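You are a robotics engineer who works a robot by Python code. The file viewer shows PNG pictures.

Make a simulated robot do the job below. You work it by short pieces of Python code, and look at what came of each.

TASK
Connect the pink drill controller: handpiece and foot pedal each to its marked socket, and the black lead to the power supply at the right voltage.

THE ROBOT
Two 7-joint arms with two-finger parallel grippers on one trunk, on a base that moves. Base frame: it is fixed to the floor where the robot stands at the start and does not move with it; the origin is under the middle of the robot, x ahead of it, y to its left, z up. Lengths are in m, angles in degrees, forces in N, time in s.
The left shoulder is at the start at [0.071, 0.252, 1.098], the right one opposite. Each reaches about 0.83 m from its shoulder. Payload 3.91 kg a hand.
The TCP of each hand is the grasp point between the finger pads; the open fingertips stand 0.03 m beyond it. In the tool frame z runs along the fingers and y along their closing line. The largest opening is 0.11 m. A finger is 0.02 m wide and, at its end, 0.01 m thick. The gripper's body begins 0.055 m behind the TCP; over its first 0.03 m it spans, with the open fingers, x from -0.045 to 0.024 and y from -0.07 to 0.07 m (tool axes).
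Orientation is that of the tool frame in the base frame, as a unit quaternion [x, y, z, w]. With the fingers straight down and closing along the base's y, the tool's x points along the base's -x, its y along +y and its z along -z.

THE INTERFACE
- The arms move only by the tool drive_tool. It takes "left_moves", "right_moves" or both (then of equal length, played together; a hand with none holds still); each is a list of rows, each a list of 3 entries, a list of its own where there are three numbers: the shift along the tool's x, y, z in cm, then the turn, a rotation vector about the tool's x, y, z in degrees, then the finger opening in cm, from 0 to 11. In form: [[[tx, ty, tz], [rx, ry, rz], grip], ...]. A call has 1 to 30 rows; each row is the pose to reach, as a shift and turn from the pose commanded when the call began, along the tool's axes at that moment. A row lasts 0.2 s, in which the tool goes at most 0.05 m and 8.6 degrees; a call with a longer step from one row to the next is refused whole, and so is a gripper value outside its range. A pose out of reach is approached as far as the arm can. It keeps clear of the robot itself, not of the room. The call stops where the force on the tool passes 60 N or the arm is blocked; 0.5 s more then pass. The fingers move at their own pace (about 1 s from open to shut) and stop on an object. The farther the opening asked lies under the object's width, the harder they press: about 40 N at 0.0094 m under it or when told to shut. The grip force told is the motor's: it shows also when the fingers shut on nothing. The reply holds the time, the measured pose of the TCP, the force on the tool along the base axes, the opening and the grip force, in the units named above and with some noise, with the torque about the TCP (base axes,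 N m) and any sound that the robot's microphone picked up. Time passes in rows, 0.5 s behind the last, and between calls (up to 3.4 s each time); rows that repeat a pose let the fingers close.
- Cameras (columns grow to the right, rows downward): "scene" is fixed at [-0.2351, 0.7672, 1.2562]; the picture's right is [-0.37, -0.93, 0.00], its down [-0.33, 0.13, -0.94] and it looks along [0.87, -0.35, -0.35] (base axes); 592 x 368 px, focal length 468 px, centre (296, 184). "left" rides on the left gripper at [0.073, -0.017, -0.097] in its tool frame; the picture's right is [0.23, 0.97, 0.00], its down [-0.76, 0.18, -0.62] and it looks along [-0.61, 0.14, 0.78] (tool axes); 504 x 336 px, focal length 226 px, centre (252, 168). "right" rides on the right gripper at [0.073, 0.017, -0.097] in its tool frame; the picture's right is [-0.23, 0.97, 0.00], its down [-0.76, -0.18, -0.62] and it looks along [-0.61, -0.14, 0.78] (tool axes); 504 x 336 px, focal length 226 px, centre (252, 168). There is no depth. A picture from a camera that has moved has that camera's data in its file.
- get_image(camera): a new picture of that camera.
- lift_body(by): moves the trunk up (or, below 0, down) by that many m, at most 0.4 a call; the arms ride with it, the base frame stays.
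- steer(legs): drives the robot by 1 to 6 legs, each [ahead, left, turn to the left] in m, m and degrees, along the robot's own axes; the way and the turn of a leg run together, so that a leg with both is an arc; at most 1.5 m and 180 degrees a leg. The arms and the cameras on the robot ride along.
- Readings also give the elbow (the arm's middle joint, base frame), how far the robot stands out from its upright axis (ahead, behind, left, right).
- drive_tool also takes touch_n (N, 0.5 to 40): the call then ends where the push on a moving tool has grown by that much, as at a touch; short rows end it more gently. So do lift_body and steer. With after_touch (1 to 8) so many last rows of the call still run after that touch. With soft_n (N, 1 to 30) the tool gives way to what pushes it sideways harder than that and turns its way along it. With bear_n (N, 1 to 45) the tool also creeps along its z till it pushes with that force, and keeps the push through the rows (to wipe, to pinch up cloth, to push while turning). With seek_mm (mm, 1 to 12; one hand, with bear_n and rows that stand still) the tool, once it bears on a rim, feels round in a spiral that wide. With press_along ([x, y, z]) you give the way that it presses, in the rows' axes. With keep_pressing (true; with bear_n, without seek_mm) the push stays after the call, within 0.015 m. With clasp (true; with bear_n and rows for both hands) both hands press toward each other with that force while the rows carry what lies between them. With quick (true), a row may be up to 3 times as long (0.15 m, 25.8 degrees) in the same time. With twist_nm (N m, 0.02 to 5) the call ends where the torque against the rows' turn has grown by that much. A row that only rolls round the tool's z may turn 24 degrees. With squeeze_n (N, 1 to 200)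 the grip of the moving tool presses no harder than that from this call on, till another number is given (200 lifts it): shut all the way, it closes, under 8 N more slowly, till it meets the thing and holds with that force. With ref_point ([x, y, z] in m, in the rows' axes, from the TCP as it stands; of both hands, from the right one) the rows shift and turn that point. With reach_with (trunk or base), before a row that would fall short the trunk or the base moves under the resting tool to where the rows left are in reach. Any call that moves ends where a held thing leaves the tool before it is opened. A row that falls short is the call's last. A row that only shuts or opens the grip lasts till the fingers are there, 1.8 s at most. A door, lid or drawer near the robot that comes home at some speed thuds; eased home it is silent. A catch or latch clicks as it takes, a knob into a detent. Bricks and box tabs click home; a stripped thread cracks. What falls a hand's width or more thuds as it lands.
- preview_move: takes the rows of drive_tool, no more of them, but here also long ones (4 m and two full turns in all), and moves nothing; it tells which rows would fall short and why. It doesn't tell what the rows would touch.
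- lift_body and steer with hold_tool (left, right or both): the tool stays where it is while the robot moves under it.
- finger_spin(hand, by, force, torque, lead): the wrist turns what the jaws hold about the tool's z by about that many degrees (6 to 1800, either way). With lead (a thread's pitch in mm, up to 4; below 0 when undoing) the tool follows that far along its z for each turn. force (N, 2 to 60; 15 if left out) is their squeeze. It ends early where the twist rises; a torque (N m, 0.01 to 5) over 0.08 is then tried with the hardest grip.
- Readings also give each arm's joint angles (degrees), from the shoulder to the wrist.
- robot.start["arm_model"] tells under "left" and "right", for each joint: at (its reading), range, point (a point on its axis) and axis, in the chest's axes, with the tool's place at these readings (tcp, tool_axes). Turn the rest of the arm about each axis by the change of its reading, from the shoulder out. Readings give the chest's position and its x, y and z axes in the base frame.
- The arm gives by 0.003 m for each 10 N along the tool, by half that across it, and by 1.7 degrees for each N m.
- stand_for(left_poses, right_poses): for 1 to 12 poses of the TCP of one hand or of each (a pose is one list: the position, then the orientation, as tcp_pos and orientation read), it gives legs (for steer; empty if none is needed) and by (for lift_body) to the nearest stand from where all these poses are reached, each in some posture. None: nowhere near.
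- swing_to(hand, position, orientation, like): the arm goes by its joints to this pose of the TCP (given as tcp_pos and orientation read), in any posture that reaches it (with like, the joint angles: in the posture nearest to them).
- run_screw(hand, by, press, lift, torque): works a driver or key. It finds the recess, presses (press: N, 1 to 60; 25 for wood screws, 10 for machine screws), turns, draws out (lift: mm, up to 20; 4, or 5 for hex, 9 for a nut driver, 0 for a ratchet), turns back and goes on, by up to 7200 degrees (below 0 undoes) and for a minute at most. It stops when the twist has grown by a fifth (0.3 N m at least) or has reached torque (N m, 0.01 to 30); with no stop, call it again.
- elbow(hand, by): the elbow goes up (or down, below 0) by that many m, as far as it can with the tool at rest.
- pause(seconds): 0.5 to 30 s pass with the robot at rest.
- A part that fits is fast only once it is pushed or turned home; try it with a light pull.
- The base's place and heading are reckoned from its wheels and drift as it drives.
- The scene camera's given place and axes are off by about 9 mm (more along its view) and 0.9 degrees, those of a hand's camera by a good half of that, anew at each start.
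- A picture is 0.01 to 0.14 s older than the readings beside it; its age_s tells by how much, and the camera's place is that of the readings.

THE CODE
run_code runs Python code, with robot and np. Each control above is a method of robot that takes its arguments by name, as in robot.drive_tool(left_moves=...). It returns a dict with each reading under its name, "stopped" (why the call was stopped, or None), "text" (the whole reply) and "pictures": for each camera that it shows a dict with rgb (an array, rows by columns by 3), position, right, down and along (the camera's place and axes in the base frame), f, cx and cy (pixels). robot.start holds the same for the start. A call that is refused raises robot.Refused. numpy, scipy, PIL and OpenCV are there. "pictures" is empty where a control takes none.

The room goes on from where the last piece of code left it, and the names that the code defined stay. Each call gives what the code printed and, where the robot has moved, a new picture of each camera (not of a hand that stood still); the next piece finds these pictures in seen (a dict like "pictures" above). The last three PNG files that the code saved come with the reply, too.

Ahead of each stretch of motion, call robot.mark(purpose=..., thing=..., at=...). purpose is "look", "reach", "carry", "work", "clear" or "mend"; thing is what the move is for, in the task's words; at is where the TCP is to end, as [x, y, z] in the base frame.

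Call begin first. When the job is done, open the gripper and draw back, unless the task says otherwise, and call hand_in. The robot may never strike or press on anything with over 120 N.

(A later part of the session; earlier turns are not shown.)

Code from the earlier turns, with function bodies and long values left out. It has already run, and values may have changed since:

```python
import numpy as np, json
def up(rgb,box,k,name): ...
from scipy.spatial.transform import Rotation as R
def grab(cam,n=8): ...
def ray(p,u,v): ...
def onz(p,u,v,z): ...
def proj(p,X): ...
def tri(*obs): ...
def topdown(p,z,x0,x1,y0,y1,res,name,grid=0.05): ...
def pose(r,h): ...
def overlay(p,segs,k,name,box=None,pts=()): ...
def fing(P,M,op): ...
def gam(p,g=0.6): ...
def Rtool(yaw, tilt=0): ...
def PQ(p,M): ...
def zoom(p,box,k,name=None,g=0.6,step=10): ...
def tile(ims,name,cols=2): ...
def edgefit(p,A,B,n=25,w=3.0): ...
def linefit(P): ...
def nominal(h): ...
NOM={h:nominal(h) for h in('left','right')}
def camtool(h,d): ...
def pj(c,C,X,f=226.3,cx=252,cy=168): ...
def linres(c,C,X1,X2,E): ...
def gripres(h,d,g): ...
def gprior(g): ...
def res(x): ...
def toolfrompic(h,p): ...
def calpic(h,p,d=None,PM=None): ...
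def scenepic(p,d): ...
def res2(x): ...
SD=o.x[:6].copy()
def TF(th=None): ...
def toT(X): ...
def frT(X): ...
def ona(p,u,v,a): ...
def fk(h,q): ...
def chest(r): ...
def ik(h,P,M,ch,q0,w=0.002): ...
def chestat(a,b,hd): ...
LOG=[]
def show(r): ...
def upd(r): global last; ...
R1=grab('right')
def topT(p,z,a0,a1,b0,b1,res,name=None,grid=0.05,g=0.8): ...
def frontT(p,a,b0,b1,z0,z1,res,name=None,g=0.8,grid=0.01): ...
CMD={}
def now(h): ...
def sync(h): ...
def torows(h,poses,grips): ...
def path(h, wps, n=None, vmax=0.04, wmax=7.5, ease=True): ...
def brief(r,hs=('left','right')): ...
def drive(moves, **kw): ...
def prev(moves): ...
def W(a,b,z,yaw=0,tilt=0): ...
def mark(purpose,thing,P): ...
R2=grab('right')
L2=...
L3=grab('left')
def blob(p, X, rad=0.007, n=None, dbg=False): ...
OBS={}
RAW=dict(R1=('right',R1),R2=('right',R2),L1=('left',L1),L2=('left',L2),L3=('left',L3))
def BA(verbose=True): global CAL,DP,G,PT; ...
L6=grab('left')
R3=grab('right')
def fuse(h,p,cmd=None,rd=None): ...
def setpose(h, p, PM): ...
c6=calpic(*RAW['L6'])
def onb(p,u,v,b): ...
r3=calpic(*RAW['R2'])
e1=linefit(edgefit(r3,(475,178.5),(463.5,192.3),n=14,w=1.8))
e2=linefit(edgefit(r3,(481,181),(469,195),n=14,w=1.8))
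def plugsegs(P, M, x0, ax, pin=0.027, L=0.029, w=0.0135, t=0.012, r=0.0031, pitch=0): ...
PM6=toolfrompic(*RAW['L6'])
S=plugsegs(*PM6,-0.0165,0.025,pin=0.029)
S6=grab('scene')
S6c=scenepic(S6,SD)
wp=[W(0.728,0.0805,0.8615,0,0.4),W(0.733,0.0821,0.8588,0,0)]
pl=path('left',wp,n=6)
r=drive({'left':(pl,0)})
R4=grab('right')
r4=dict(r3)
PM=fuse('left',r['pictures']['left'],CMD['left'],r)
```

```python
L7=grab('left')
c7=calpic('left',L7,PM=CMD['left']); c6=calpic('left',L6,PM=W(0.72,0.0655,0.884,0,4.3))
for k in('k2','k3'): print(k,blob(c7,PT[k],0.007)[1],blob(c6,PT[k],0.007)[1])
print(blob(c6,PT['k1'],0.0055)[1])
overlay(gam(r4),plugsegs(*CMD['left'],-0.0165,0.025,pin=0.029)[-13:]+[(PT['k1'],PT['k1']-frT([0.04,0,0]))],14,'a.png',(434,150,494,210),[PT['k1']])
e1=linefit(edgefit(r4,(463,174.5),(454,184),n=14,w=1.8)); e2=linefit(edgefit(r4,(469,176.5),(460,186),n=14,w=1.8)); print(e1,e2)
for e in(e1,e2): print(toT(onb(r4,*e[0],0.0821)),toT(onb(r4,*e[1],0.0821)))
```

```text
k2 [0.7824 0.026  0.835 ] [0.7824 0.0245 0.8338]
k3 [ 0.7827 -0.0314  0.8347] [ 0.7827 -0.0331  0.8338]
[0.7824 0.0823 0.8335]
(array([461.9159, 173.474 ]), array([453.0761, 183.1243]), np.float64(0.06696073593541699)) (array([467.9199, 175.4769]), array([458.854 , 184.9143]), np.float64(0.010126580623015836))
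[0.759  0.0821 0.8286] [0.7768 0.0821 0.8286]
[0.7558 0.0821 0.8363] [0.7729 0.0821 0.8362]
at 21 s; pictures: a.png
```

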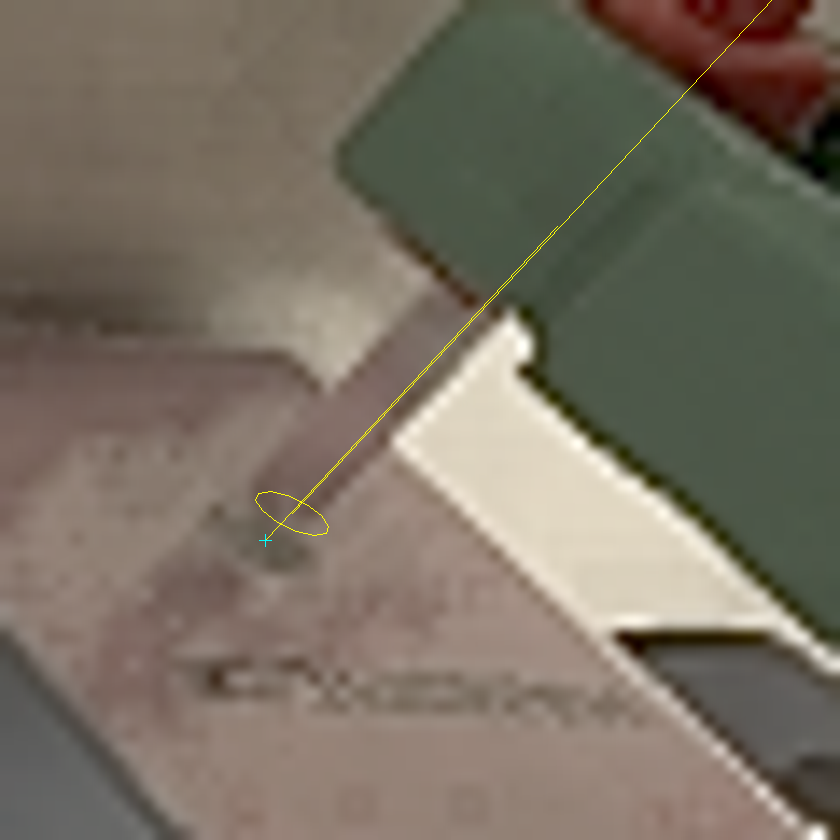

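```python
As=[0.7335,0.7345]+list(np.arange(0.736,0.7685,0.002))
pl=[W(a,0.0836,0.8591,0,0) for a in As]
mark('work','handpiece plug into the HANDPIECE socket',pl[-1][0])
r=drive({'left':(pl,0)},touch_n=7)
print(toT(r['left_tcp_pos']))
R5=grab('right'); r5=dict(r3); r5['rgb']=R5['rgb']
overlay(gam(r5),[],14,'a.png',(434,150,494,210),[PT['k1']])
```

```text
t 24.7 stopped: stopped in row 15 (left hand): the force on the tool changed by as much as was asked; the commanded pose now lies on the row's line, as far along as the tool got
left T [0.7547 0.0823 0.8594] rv [ 0.02  0.2  -0.07] F(T) [ 0.7 -1.6 -0.7] tq(T) [ 0.03  0.02 -0.04] op 0.013 gf 39.7 q [112.6, 18.1, -86.7, 76.2, 83.2, -89.4, 58.4] dCmd(mm) [0. 0. 0.]
  > left joints allow a turn about the tool's z of: [230.0, -110.0]
  > stopped in row 15 (left hand): the force on the tool changed by as much as was asked; the commanded pose now lies on the row's line, as far along as the tool got
[0.7545 0.0822 0.8596]
at 25 s; pictures: scene, left, a.png
```

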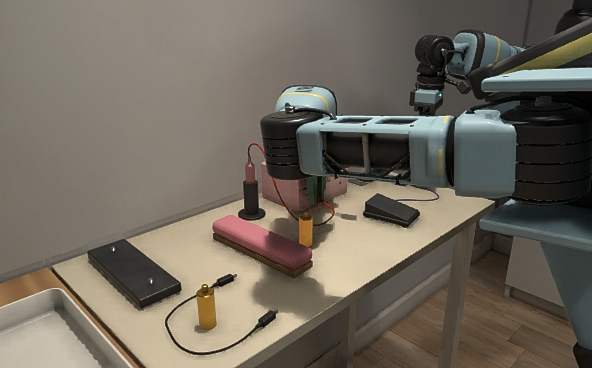

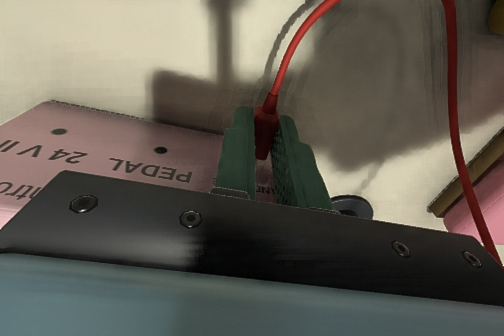

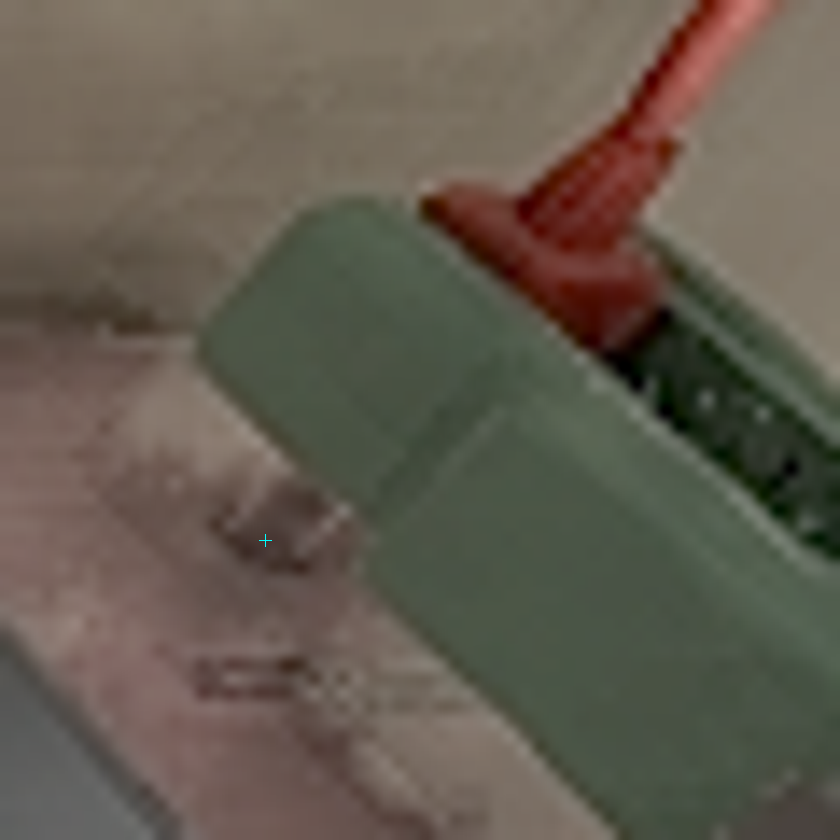

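```python
CMD['left']=W(0.7547,0.0836,0.8591)
pl=[W(a,0.0831,0.8591,0,0) for a in np.arange(0.7565,0.7725,0.0015)]
mark('work','handpiece plug, press home',W(0.7665,0.083,0.859)[0])
r=drive({'left':(pl,0)},touch_n=24)
print(toT(r['left_tcp_pos']))
R5=grab('right'); r5=dict(r3); r5['rgb']=R5['rgb']
overlay(gam(r5),[],14,'a.png',(434,150,494,210),[PT['k1']])
L8=grab('left'); zoom(L8,(190,60,350,220),7,'b.png')
c8=calpic('left',L8)
for k in('k2','k3'): print(k,blob(c8,PT[k],0.007)[1])
```

```text
t 27.3 stopped: None
left T [0.7648 0.0811 0.8591] rv [-0.02  0.46  0.24] F(T) [-11.1  -0.3   0.4] tq(T) [-0.04  0.21 -0.02] op 0.013 gf 39.8 q [112.6, 16.5, -86.4, 71.9, 83.3, -89.5, 55.4] dCmd(mm) [-6.7 -2.   0. ]
  > left joints allow a turn about the tool's z of: [220.0, -120.0]
  > heard: snap
[0.7656 0.0831 0.8594]
k2 [0.7824 0.023  0.8325]
k3 [ 0.7827 -0.0357  0.8324]
at 27 s; pictures: scene, left, a.png, b.png
```

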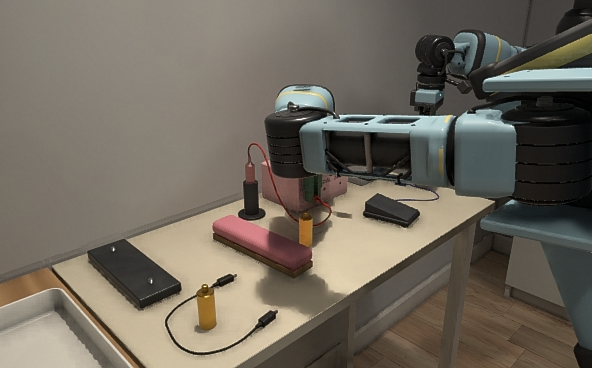

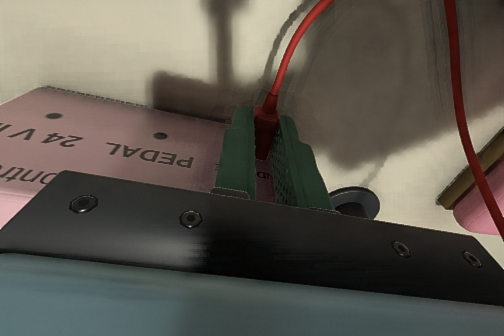

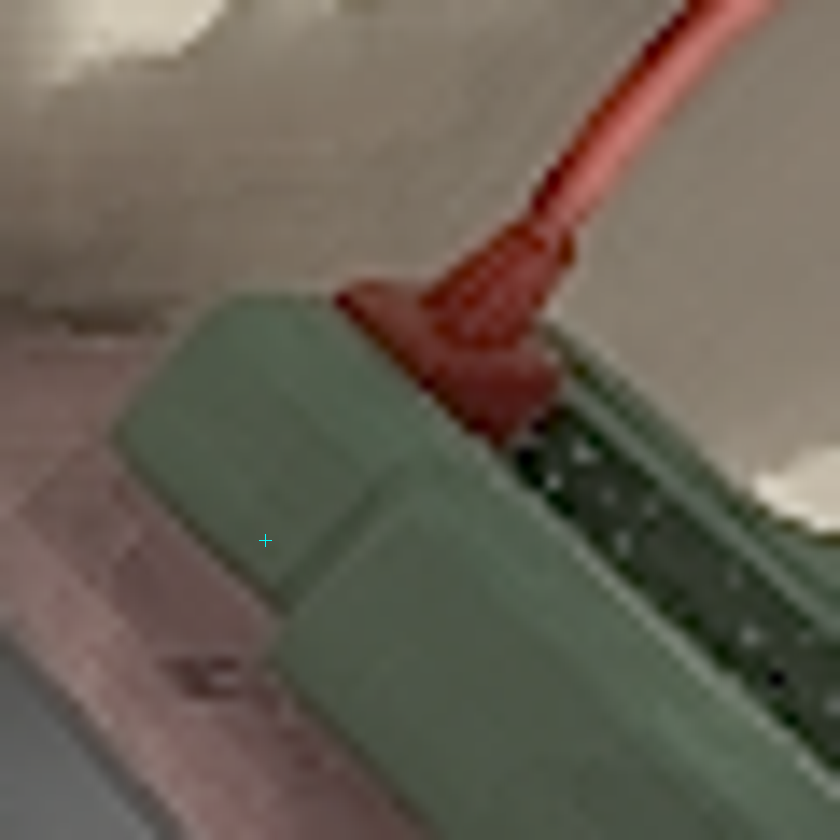

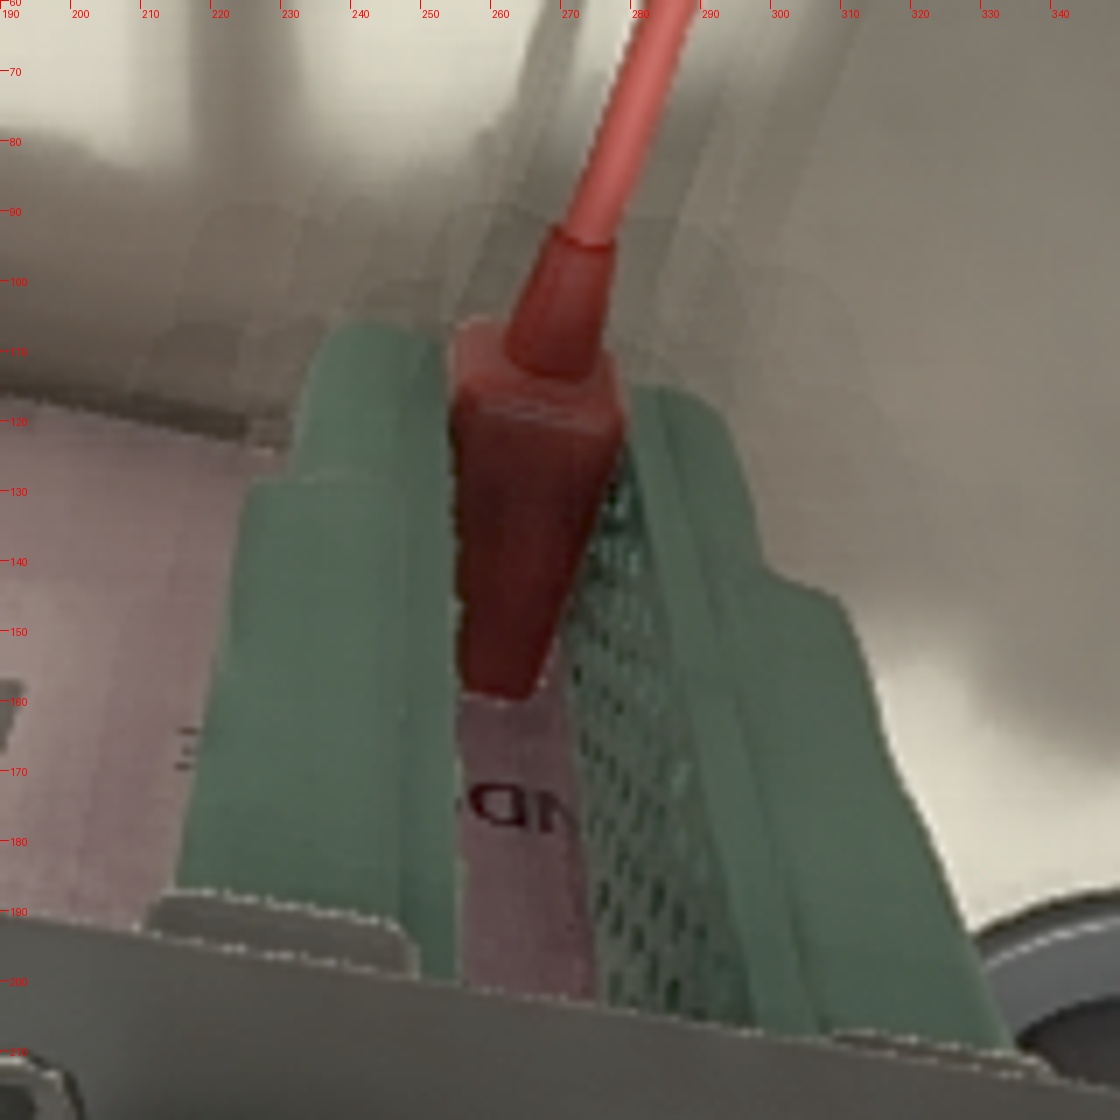

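```python
def shift(h,da=0,db=0,dz=0): return CMD[h][0]+frT([da,db,dz]),CMD[h][1]
mark('work','handpiece plug, light pull check',W(0.764,0.083,0.859)[0])
pl=[shift('left',-0.001),shift('left',-0.002),shift('left',-0.003)]
r=drive({'left':(pl,0)}); print(toT(r['left_tcp_pos']))
```

```text
t 28.0 stopped: None
left T [0.7647 0.0822 0.8594] rv [-0.04  0.41  0.11] F(T) [-7.   0.2  0. ] tq(T) [ 0.02  0.12 -0.01] op 0.013 gf 40.2 q [112.6, 16.6, -86.4, 72.2, 83.1, -89.5, 55.7] dCmd(mm) [-3.8 -0.9  0.3]
  > left joints allow a turn about the tool's z of: [220.0, -130.0]
[0.7654 0.083  0.8593]
at 28 s; pictures: scene
```

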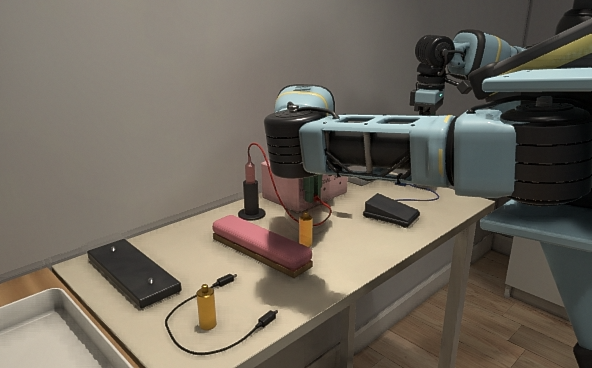

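```python
pl=[shift('left',-x) for x in(0.002,0.004,0.0055,0.0062,0.0062)]
r=drive({'left':(pl,0)}); print(toT(r['left_tcp_pos']))
```

```text
t 29.1 stopped: None
left T [0.7635 0.0816 0.8587] rv [ 0.02 -0.46  0.09] F(T) [ 8.3 -2.7 -1.3] tq(T) [-0.04 -0.16 -0.09] op 0.013 gf 39.7 q [112.5, 17.4, -86.3, 74.1, 82.3, -88.9, 56.8] dCmd(mm) [ 1.2 -1.5 -0.4]
  > left joints allow a turn about the tool's z of: [230.0, -110.0]
[0.7663 0.0826 0.8587]
at 29 s; pictures: scene
```

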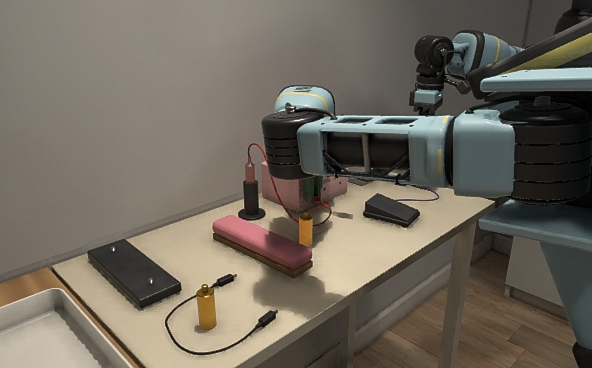

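```python
mark('clear','handpiece plug',W(0.76,0.083,0.93)[0])
p=shift('left',0.003)
r=drive({'left':([p,p,p,p],[0,0,2.4,3.2])}); print(toT(r['left_tcp_pos']))
L9=grab('left'); zoom(L9,(190,60,350,220),7,'b.png')
R5=grab('right'); r5=dict(r3); r5['rgb']=R5['rgb']
overlay(gam(r5),[],14,'a.png',(434,150,494,210),[PT['k1']])
```

```text
t 30.4 stopped: None
left T [0.764  0.0838 0.859 ] rv [-0.29 -0.13 -0.03] F(T) [-0.1  0.  -0.1] tq(T) [ 0.    0.   -0.03] op 0.0324 gf 0.1 q [112.6, 17.0, -86.4, 73.2, 82.6, -89.5, 56.5] dCmd(mm) [-1.3  0.7 -0.1]
  > left joints allow a turn about the tool's z of: [220.0, -110.0]
[0.7645 0.0827 0.8585]
at 30 s; pictures: scene, left, b.png, a.png
```

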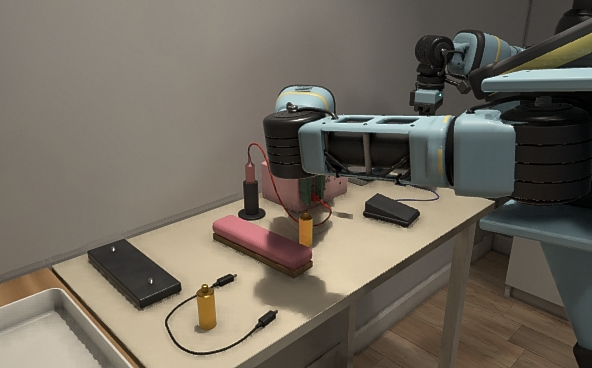

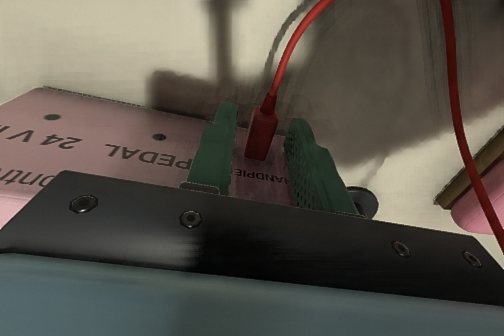

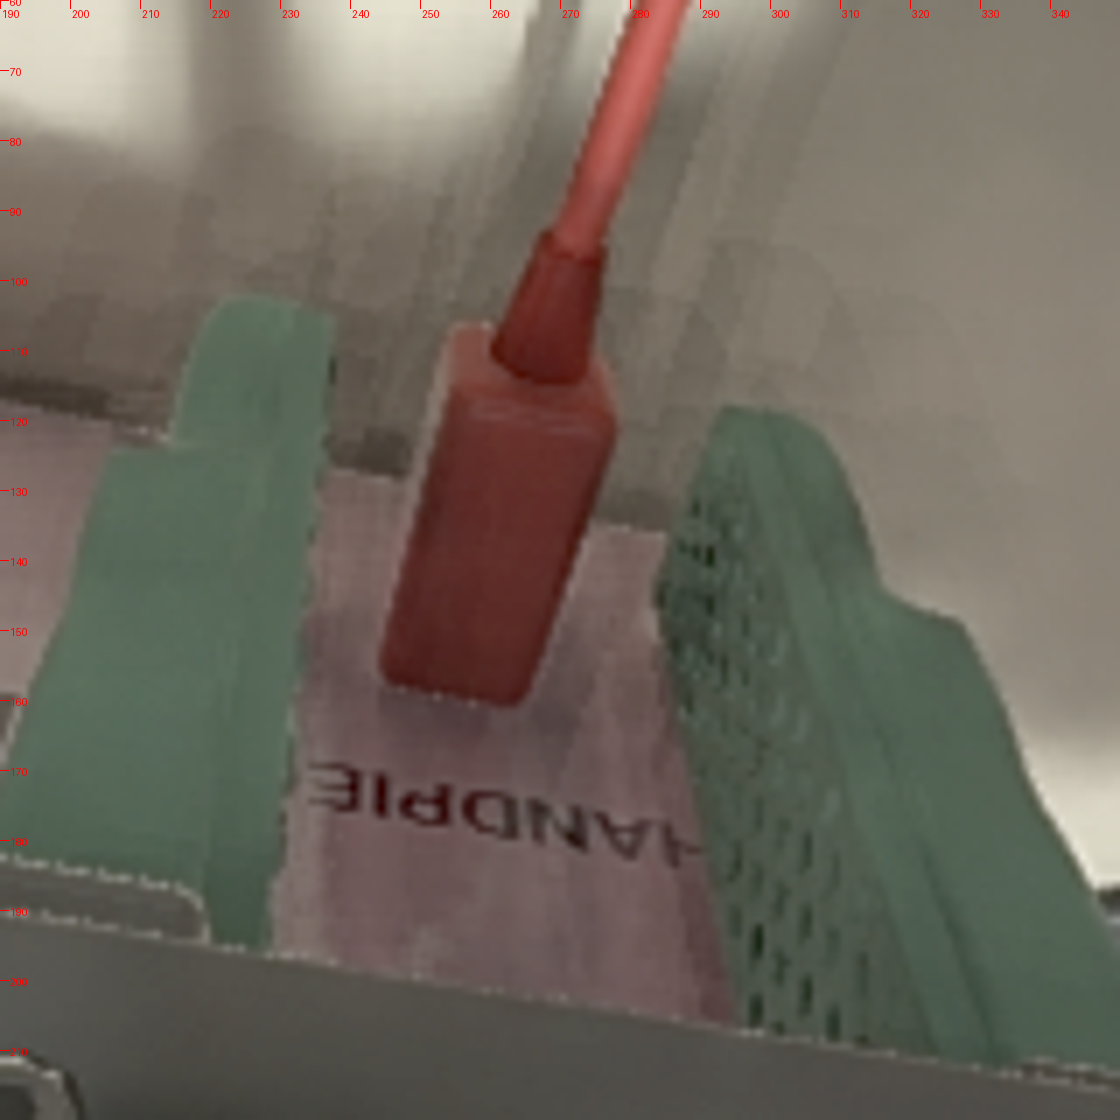

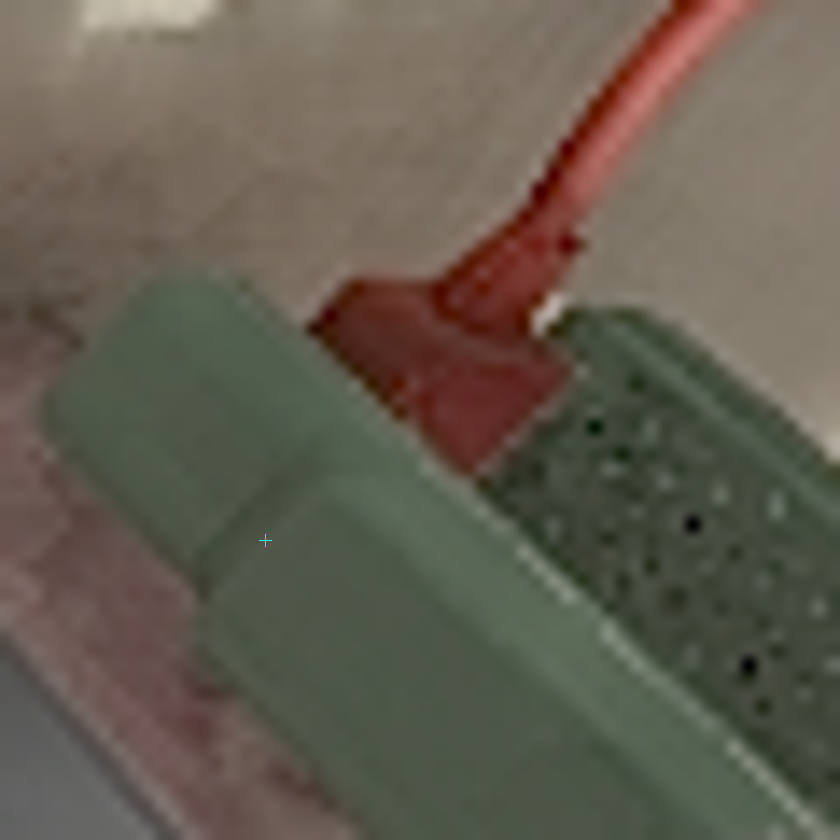

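```python
for X in[(0.70,0.24,0.98,-62,15),(0.70,0.24,0.97,-70,18),(0.70,0.24,0.96,-72,22)]:
    c=calpic('left',L9,PM=W(*X)); print(X,toT(c['position']),[proj(c,frT([a,0.024,0.834])).round(0) for a in(0.745,0.7824)],proj(c,frT([0.7824,-0.033,0.834])).round(0))
r2=calpic(*RAW['R2'])
topT(r2,0.806,0.68,0.78,-0.26,-0.15,0.0001,'a.png',grid=0.01,g=0.6)
# red cable in 3D
c9=calpic('left',L9); S9=scenepic(grab('scene'),SD); zoom(S9,(230,130,370,260),8,'b.png')
print([toT(onz(c9,*uv,0.83)).round(3) for uv in[(450,0),(452,80),(470,160),(503,240)]])
```

```text
(0.7, 0.24, 0.98, -62, 15) [0.6415 0.3045 1.0533] [array([193., 160.]), array([213., 170.])] [196. 183.]
(0.7, 0.24, 0.97, -70, 18) [0.6498 0.3155 1.0387] [array([212., 163.]), array([232., 171.])] [218. 184.]
(0.7, 0.24, 0.96, -72, 22) [0.6511 0.3215 1.0224] [array([218., 158.]), array([239., 166.])] [224. 178.]
[array([0.686, 0.148, 0.83 ]), array([0.714, 0.175, 0.83 ]), array([0.756, 0.228, 0.83 ]), array([0.827, 0.336, 0.83 ])]
at 30 s; pictures: a.png, b.png
```

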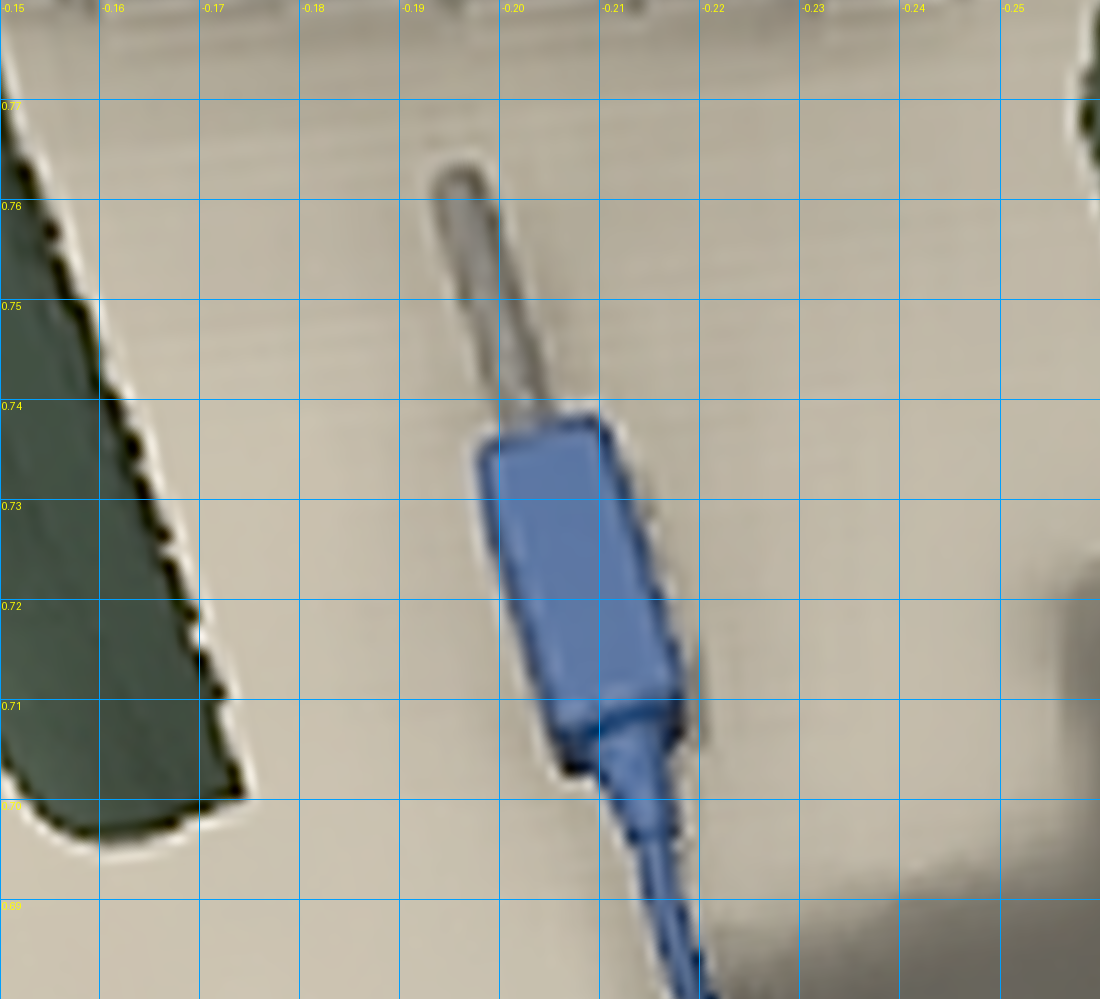

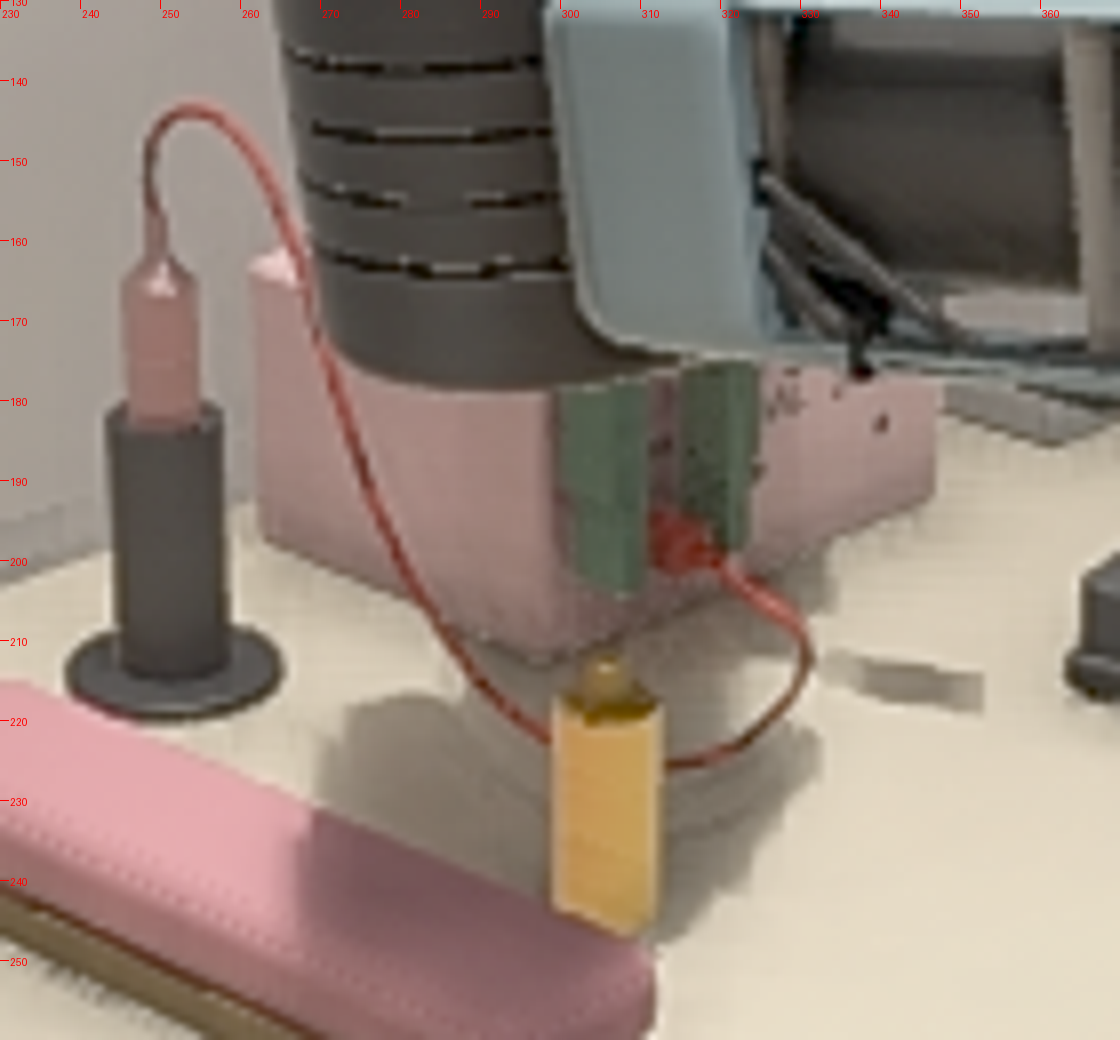

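```python
CMD['right']=(toolfrompic(*RAW['R2'])[0],CMD['right'][1]); print(toT(CMD['right'][0]))
wl=[W(0.757,0.083,0.905,0,0),W(0.715,0.12,0.96,-28,6),W(0.695,0.25,0.97,-80,20)]
pl=path('left',wl); n=len(pl)
tr=W(0.719,-0.208,0.875,16.6)
pr=path('right',[W(0.712,-0.209,0.91,17),tr],n=n)
gl=[3.2]*4+list(np.linspace(3.2,5,n-4)); gr=list(np.linspace(5,3.6,n))
print(n,prev({'left':(pl,gl),'right':(pr,gr)}))
c=calpic('left',L9,PM=wl[-1]); print([proj(c,frT([a,0.024,0.834])).round(0) for a in(0.745,0.7824)])
mark('reach','foot pedal plug',W(0.719,-0.208,0.831)[0])
r=drive({'left':(pl,gl),'right':(pr,gr)}); print(toT(r['left_tcp_pos']),toT(r['right_tcp_pos']))
R6=grab('right'); r6=calpic('right',R6,PM=CMD['right'])
topT(r6,0.806,0.68,0.78,-0.26,-0.15,0.0001,'a.png',grid=0.01,g=0.6)
L10=grab('left'); zoom(L10,(190,100,350,220),7,'b.png')
```

```text
[ 0.6647 -0.2178  0.9598]
17 every row is in reach
[array([237., 166.]), array([258., 172.])]
t 34.5 stopped: None
left T [0.6934 0.2487 0.9696] rv [ 13.88 -16.62  79.2 ] F(T) [-0.4  0.1  0.2] tq(T) [-0.01  0.03 -0.04] op 0.0501 gf 0.0 q [112.2, 55.6, -71.6, 103.5, 99.2, -85.7, -31.8] dCmd(mm) [-1.6 -1.3 -0.4]
right T [ 0.7181 -0.2069  0.8742] rv [  0.1    0.17 -16.64] F(T) [-0.1  0.2  0.9] tq(T) [0.   0.   0.02] op 0.0358 gf 0.1 q [112.9, 39.4, -86.0, 93.9, -95.3, 90.1, -142.6] dCmd(mm) [-0.9  1.1 -0.8]
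  > left joints allow a turn about the tool's z of: [140.0, -200.0]
  > right joints allow a turn about the tool's z of: [310.0, -30.0]
[0.695  0.2478 0.9688] [ 0.7199 -0.2088  0.874 ]
at 35 s; pictures: scene, right, left, a.png, b.png
```

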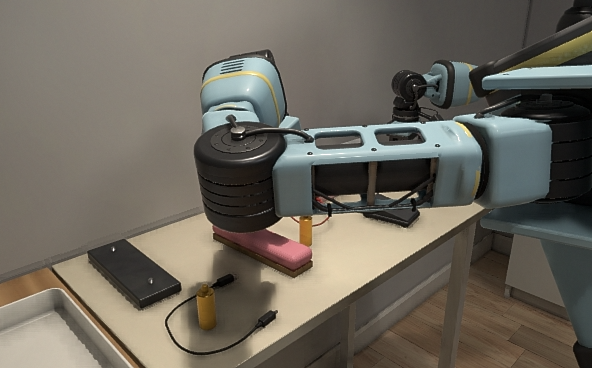

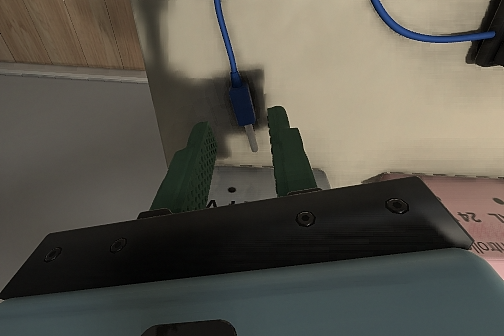

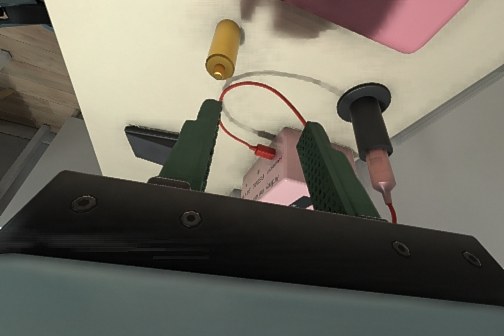

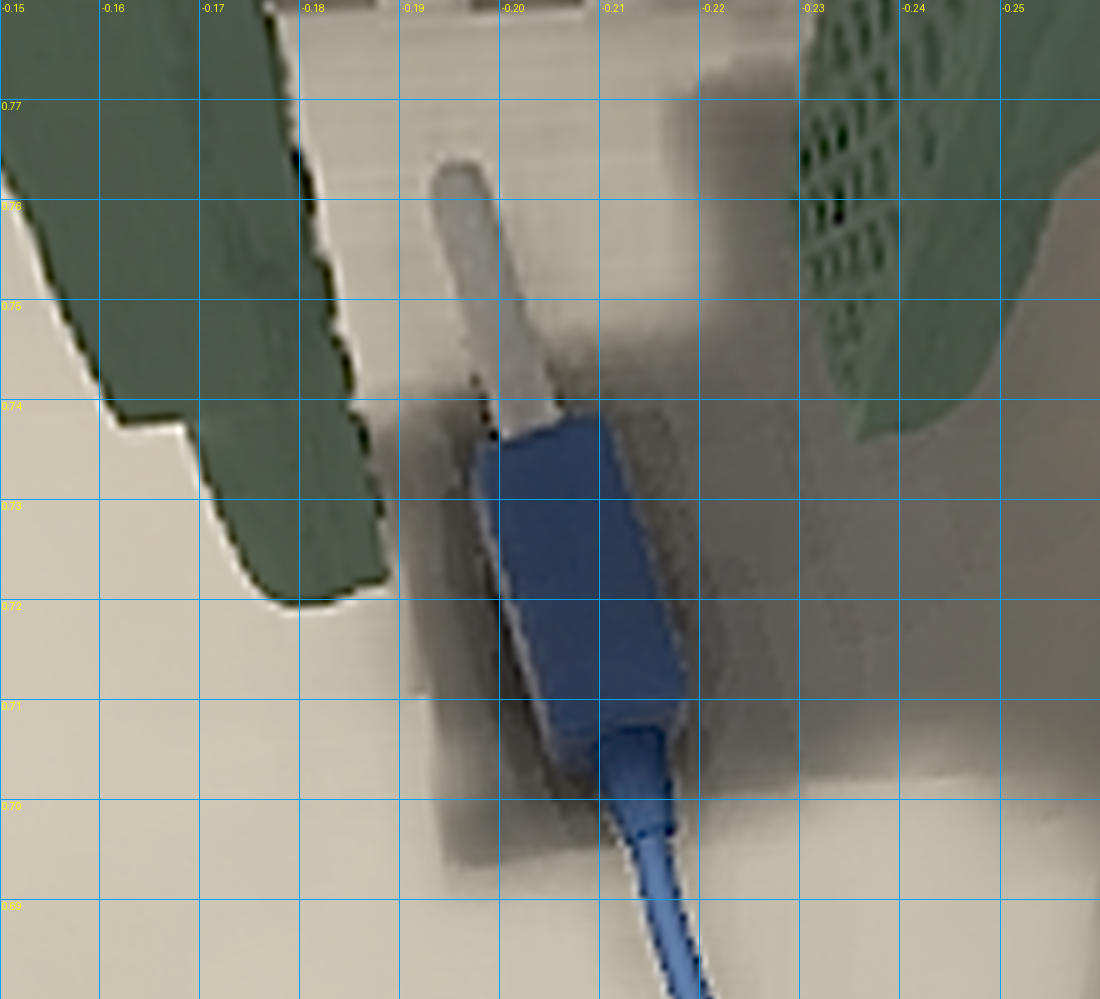

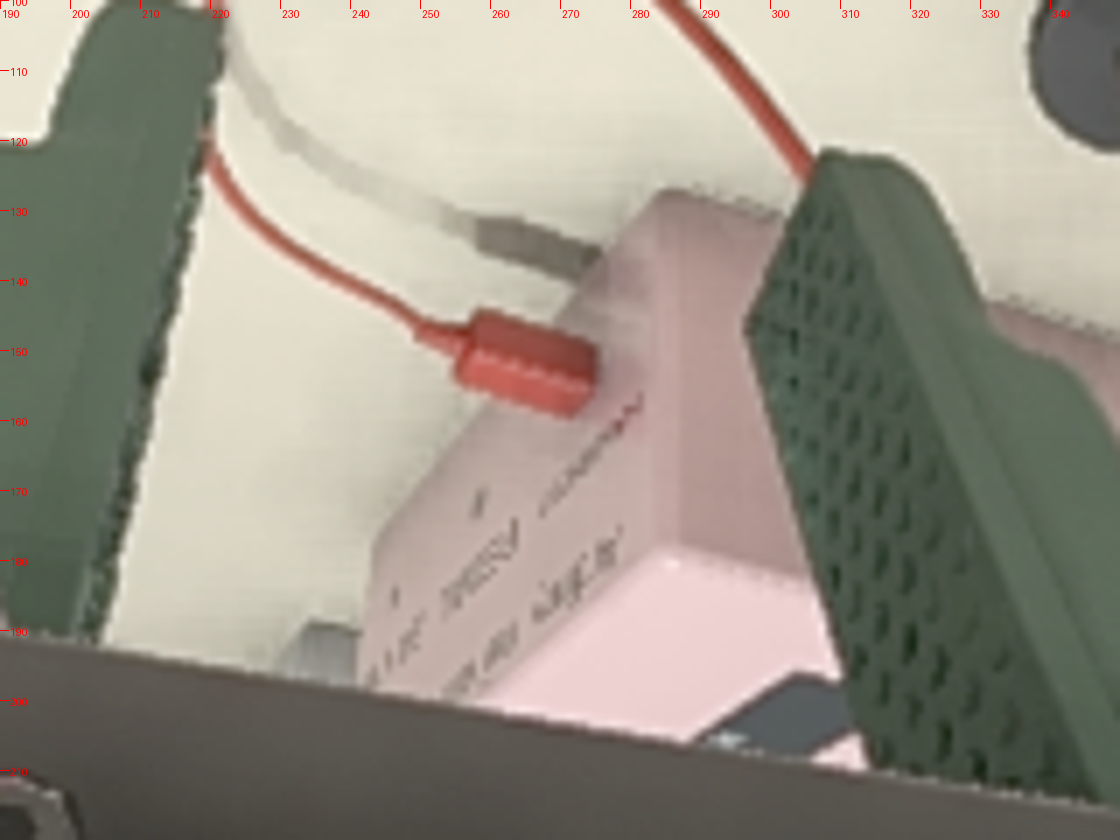

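```python
zs=list(np.linspace(0.870,0.8345,8))+list(np.arange(0.8335,0.8255,-0.001))
pr=[W(0.719,-0.2085,z,16.6) for z in zs]
r=drive({'right':(pr,3.6)},touch_n=2.5)
print(toT(r['right_tcp_pos']))
R7=grab('right'); zoom(R7,(160,60,320,220),7,'b.png')
```

```text
t 38.0 stopped: stopped in row 15 (right hand): the force on the tool changed by as much as was asked; the commanded pose now lies on the row's line, as far along as the tool got
right T [ 0.7192 -0.207   0.8303] rv [  0.11   0.17 -16.59] F(T) [-0.7  0.8 -0.4] tq(T) [ 0.01 -0.01 -0.01] op 0.0358 gf 0.1 q [108.8, 38.8, -87.7, 92.5, -98.7, 86.0, -143.1] dCmd(mm) [0. 0. 0.]
  > right joints allow a turn about the tool's z of: [320.0, -30.0]
  > stopped in row 15 (right hand): the force on the tool changed by as much as was asked; the commanded pose now lies on the row's line, as far along as the tool got
[ 0.7187 -0.2074  0.831 ]
at 38 s; pictures: scene, right, b.png
```

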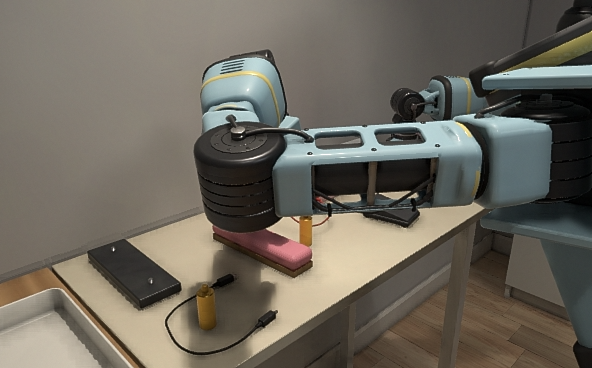

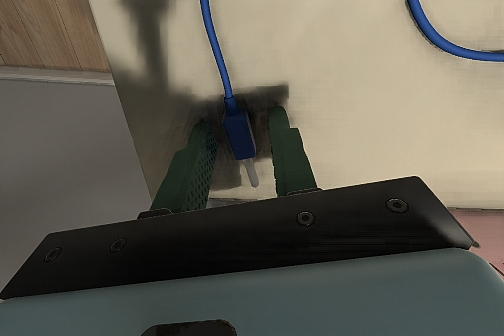

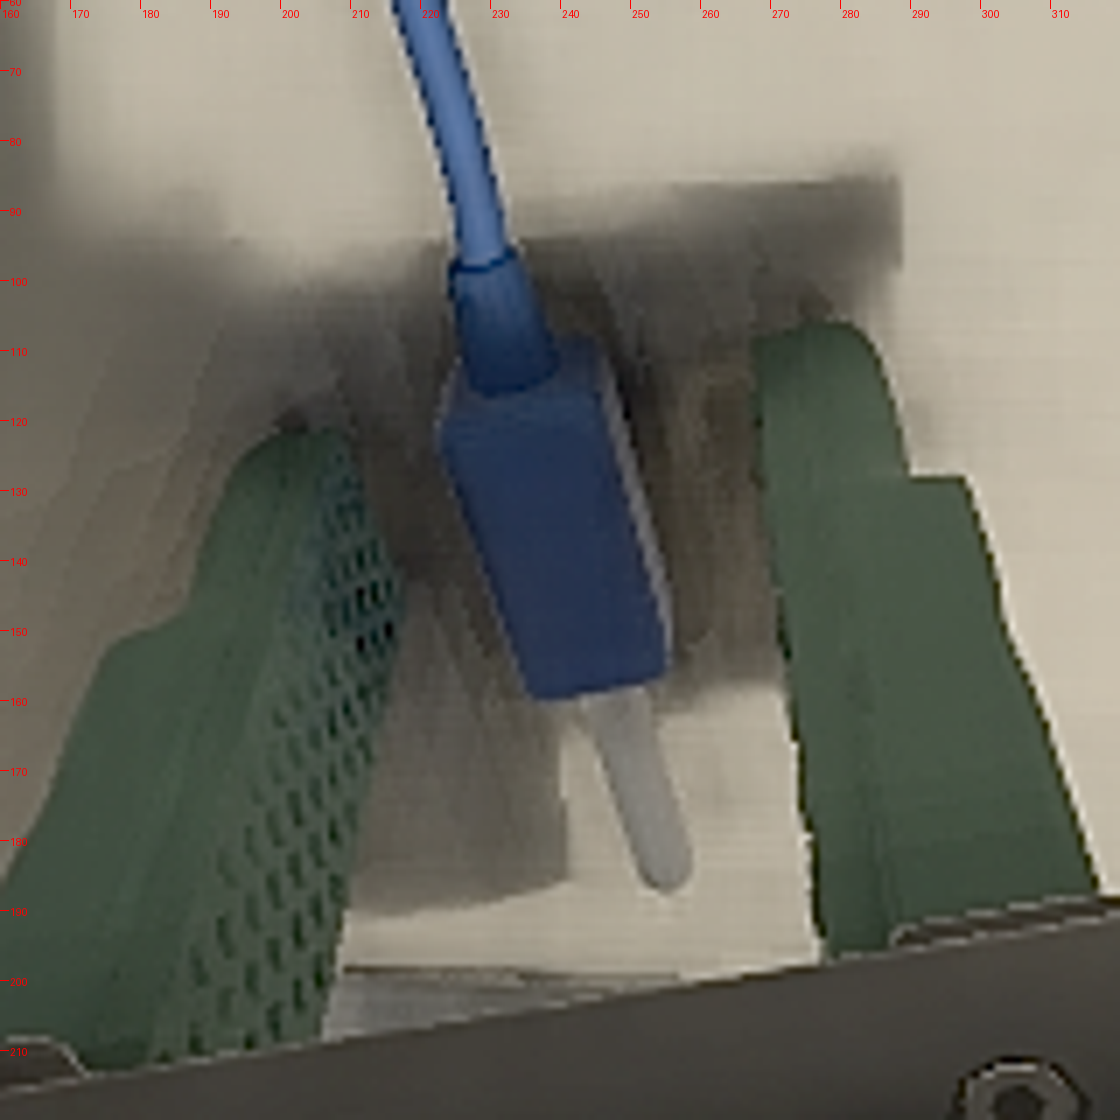

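```python
CMD['right']=W(0.719,-0.2082,0.8305,16.6)
P,M=W(0.719,-0.2082,0.8312,16.6)
mark('reach','foot pedal plug',P)
r=drive({'right':([(P,M)]*3,[2.2,0,0])},squeeze_n=45)
R8=grab('right'); r8=calpic('right',R8,PM=CMD['right'])
overlay(gam(r8),plugsegs(*CMD['right'],-0.0165,0.025,pin=0.029),8,'b.png',(180,80,290,200))
assert 0.010<r['right_opening']<0.016
wr=[W(0.717,-0.20,0.862,17),W(0.715,-0.10,0.882,16),W(0.722,0.005,0.872,4),W(0.731,0.0243,0.859,0)]
pr=path('right',wr,vmax=0.028); print(len(pr),prev({'right':(pr,0)}))
mark('carry','foot pedal plug to the PEDAL socket',wr[-1][0])
r=drive({'right':(pr,0)}); print(toT(r['right_tcp_pos']))
R9=grab('right'); L11=grab('left'); zoom(L11,(210,130,300,210),12,'a.png')
```

```text
t 39.2 stopped: None
right T [ 0.7181 -0.2062  0.8321] rv [  0.09   0.2  -16.65] F(T) [-0.3 -0.2  0.3] tq(T) [ 0.    0.   -0.02] op 0.0131 gf 39.8 q [108.8, 38.8, -87.6, 92.6, -98.7, 86.1, -143.1] dCmd(mm) [-0.9  2.   0.9]
  > right joints allow a turn about the tool's z of: [320.0, -30.0]
13 every row is in reach
t 42.2 stopped: None
right T [0.7314 0.0248 0.8576] rv [-0.06  0.05 -0.05] F(T) [-0.8  0.1 -0.1] tq(T) [0.02 0.02 0.02] op 0.0131 gf 40.2 q [111.6, 3.2, -86.3, 68.2, -98.7, 89.9, -115.6] dCmd(mm) [ 0.4  0.5 -1.4]
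  > right joints allow a turn about the tool's z of: [290.0, -50.0]
[0.7319 0.0253 0.857 ]
at 42 s; pictures: scene, right, b.png, a.png
```

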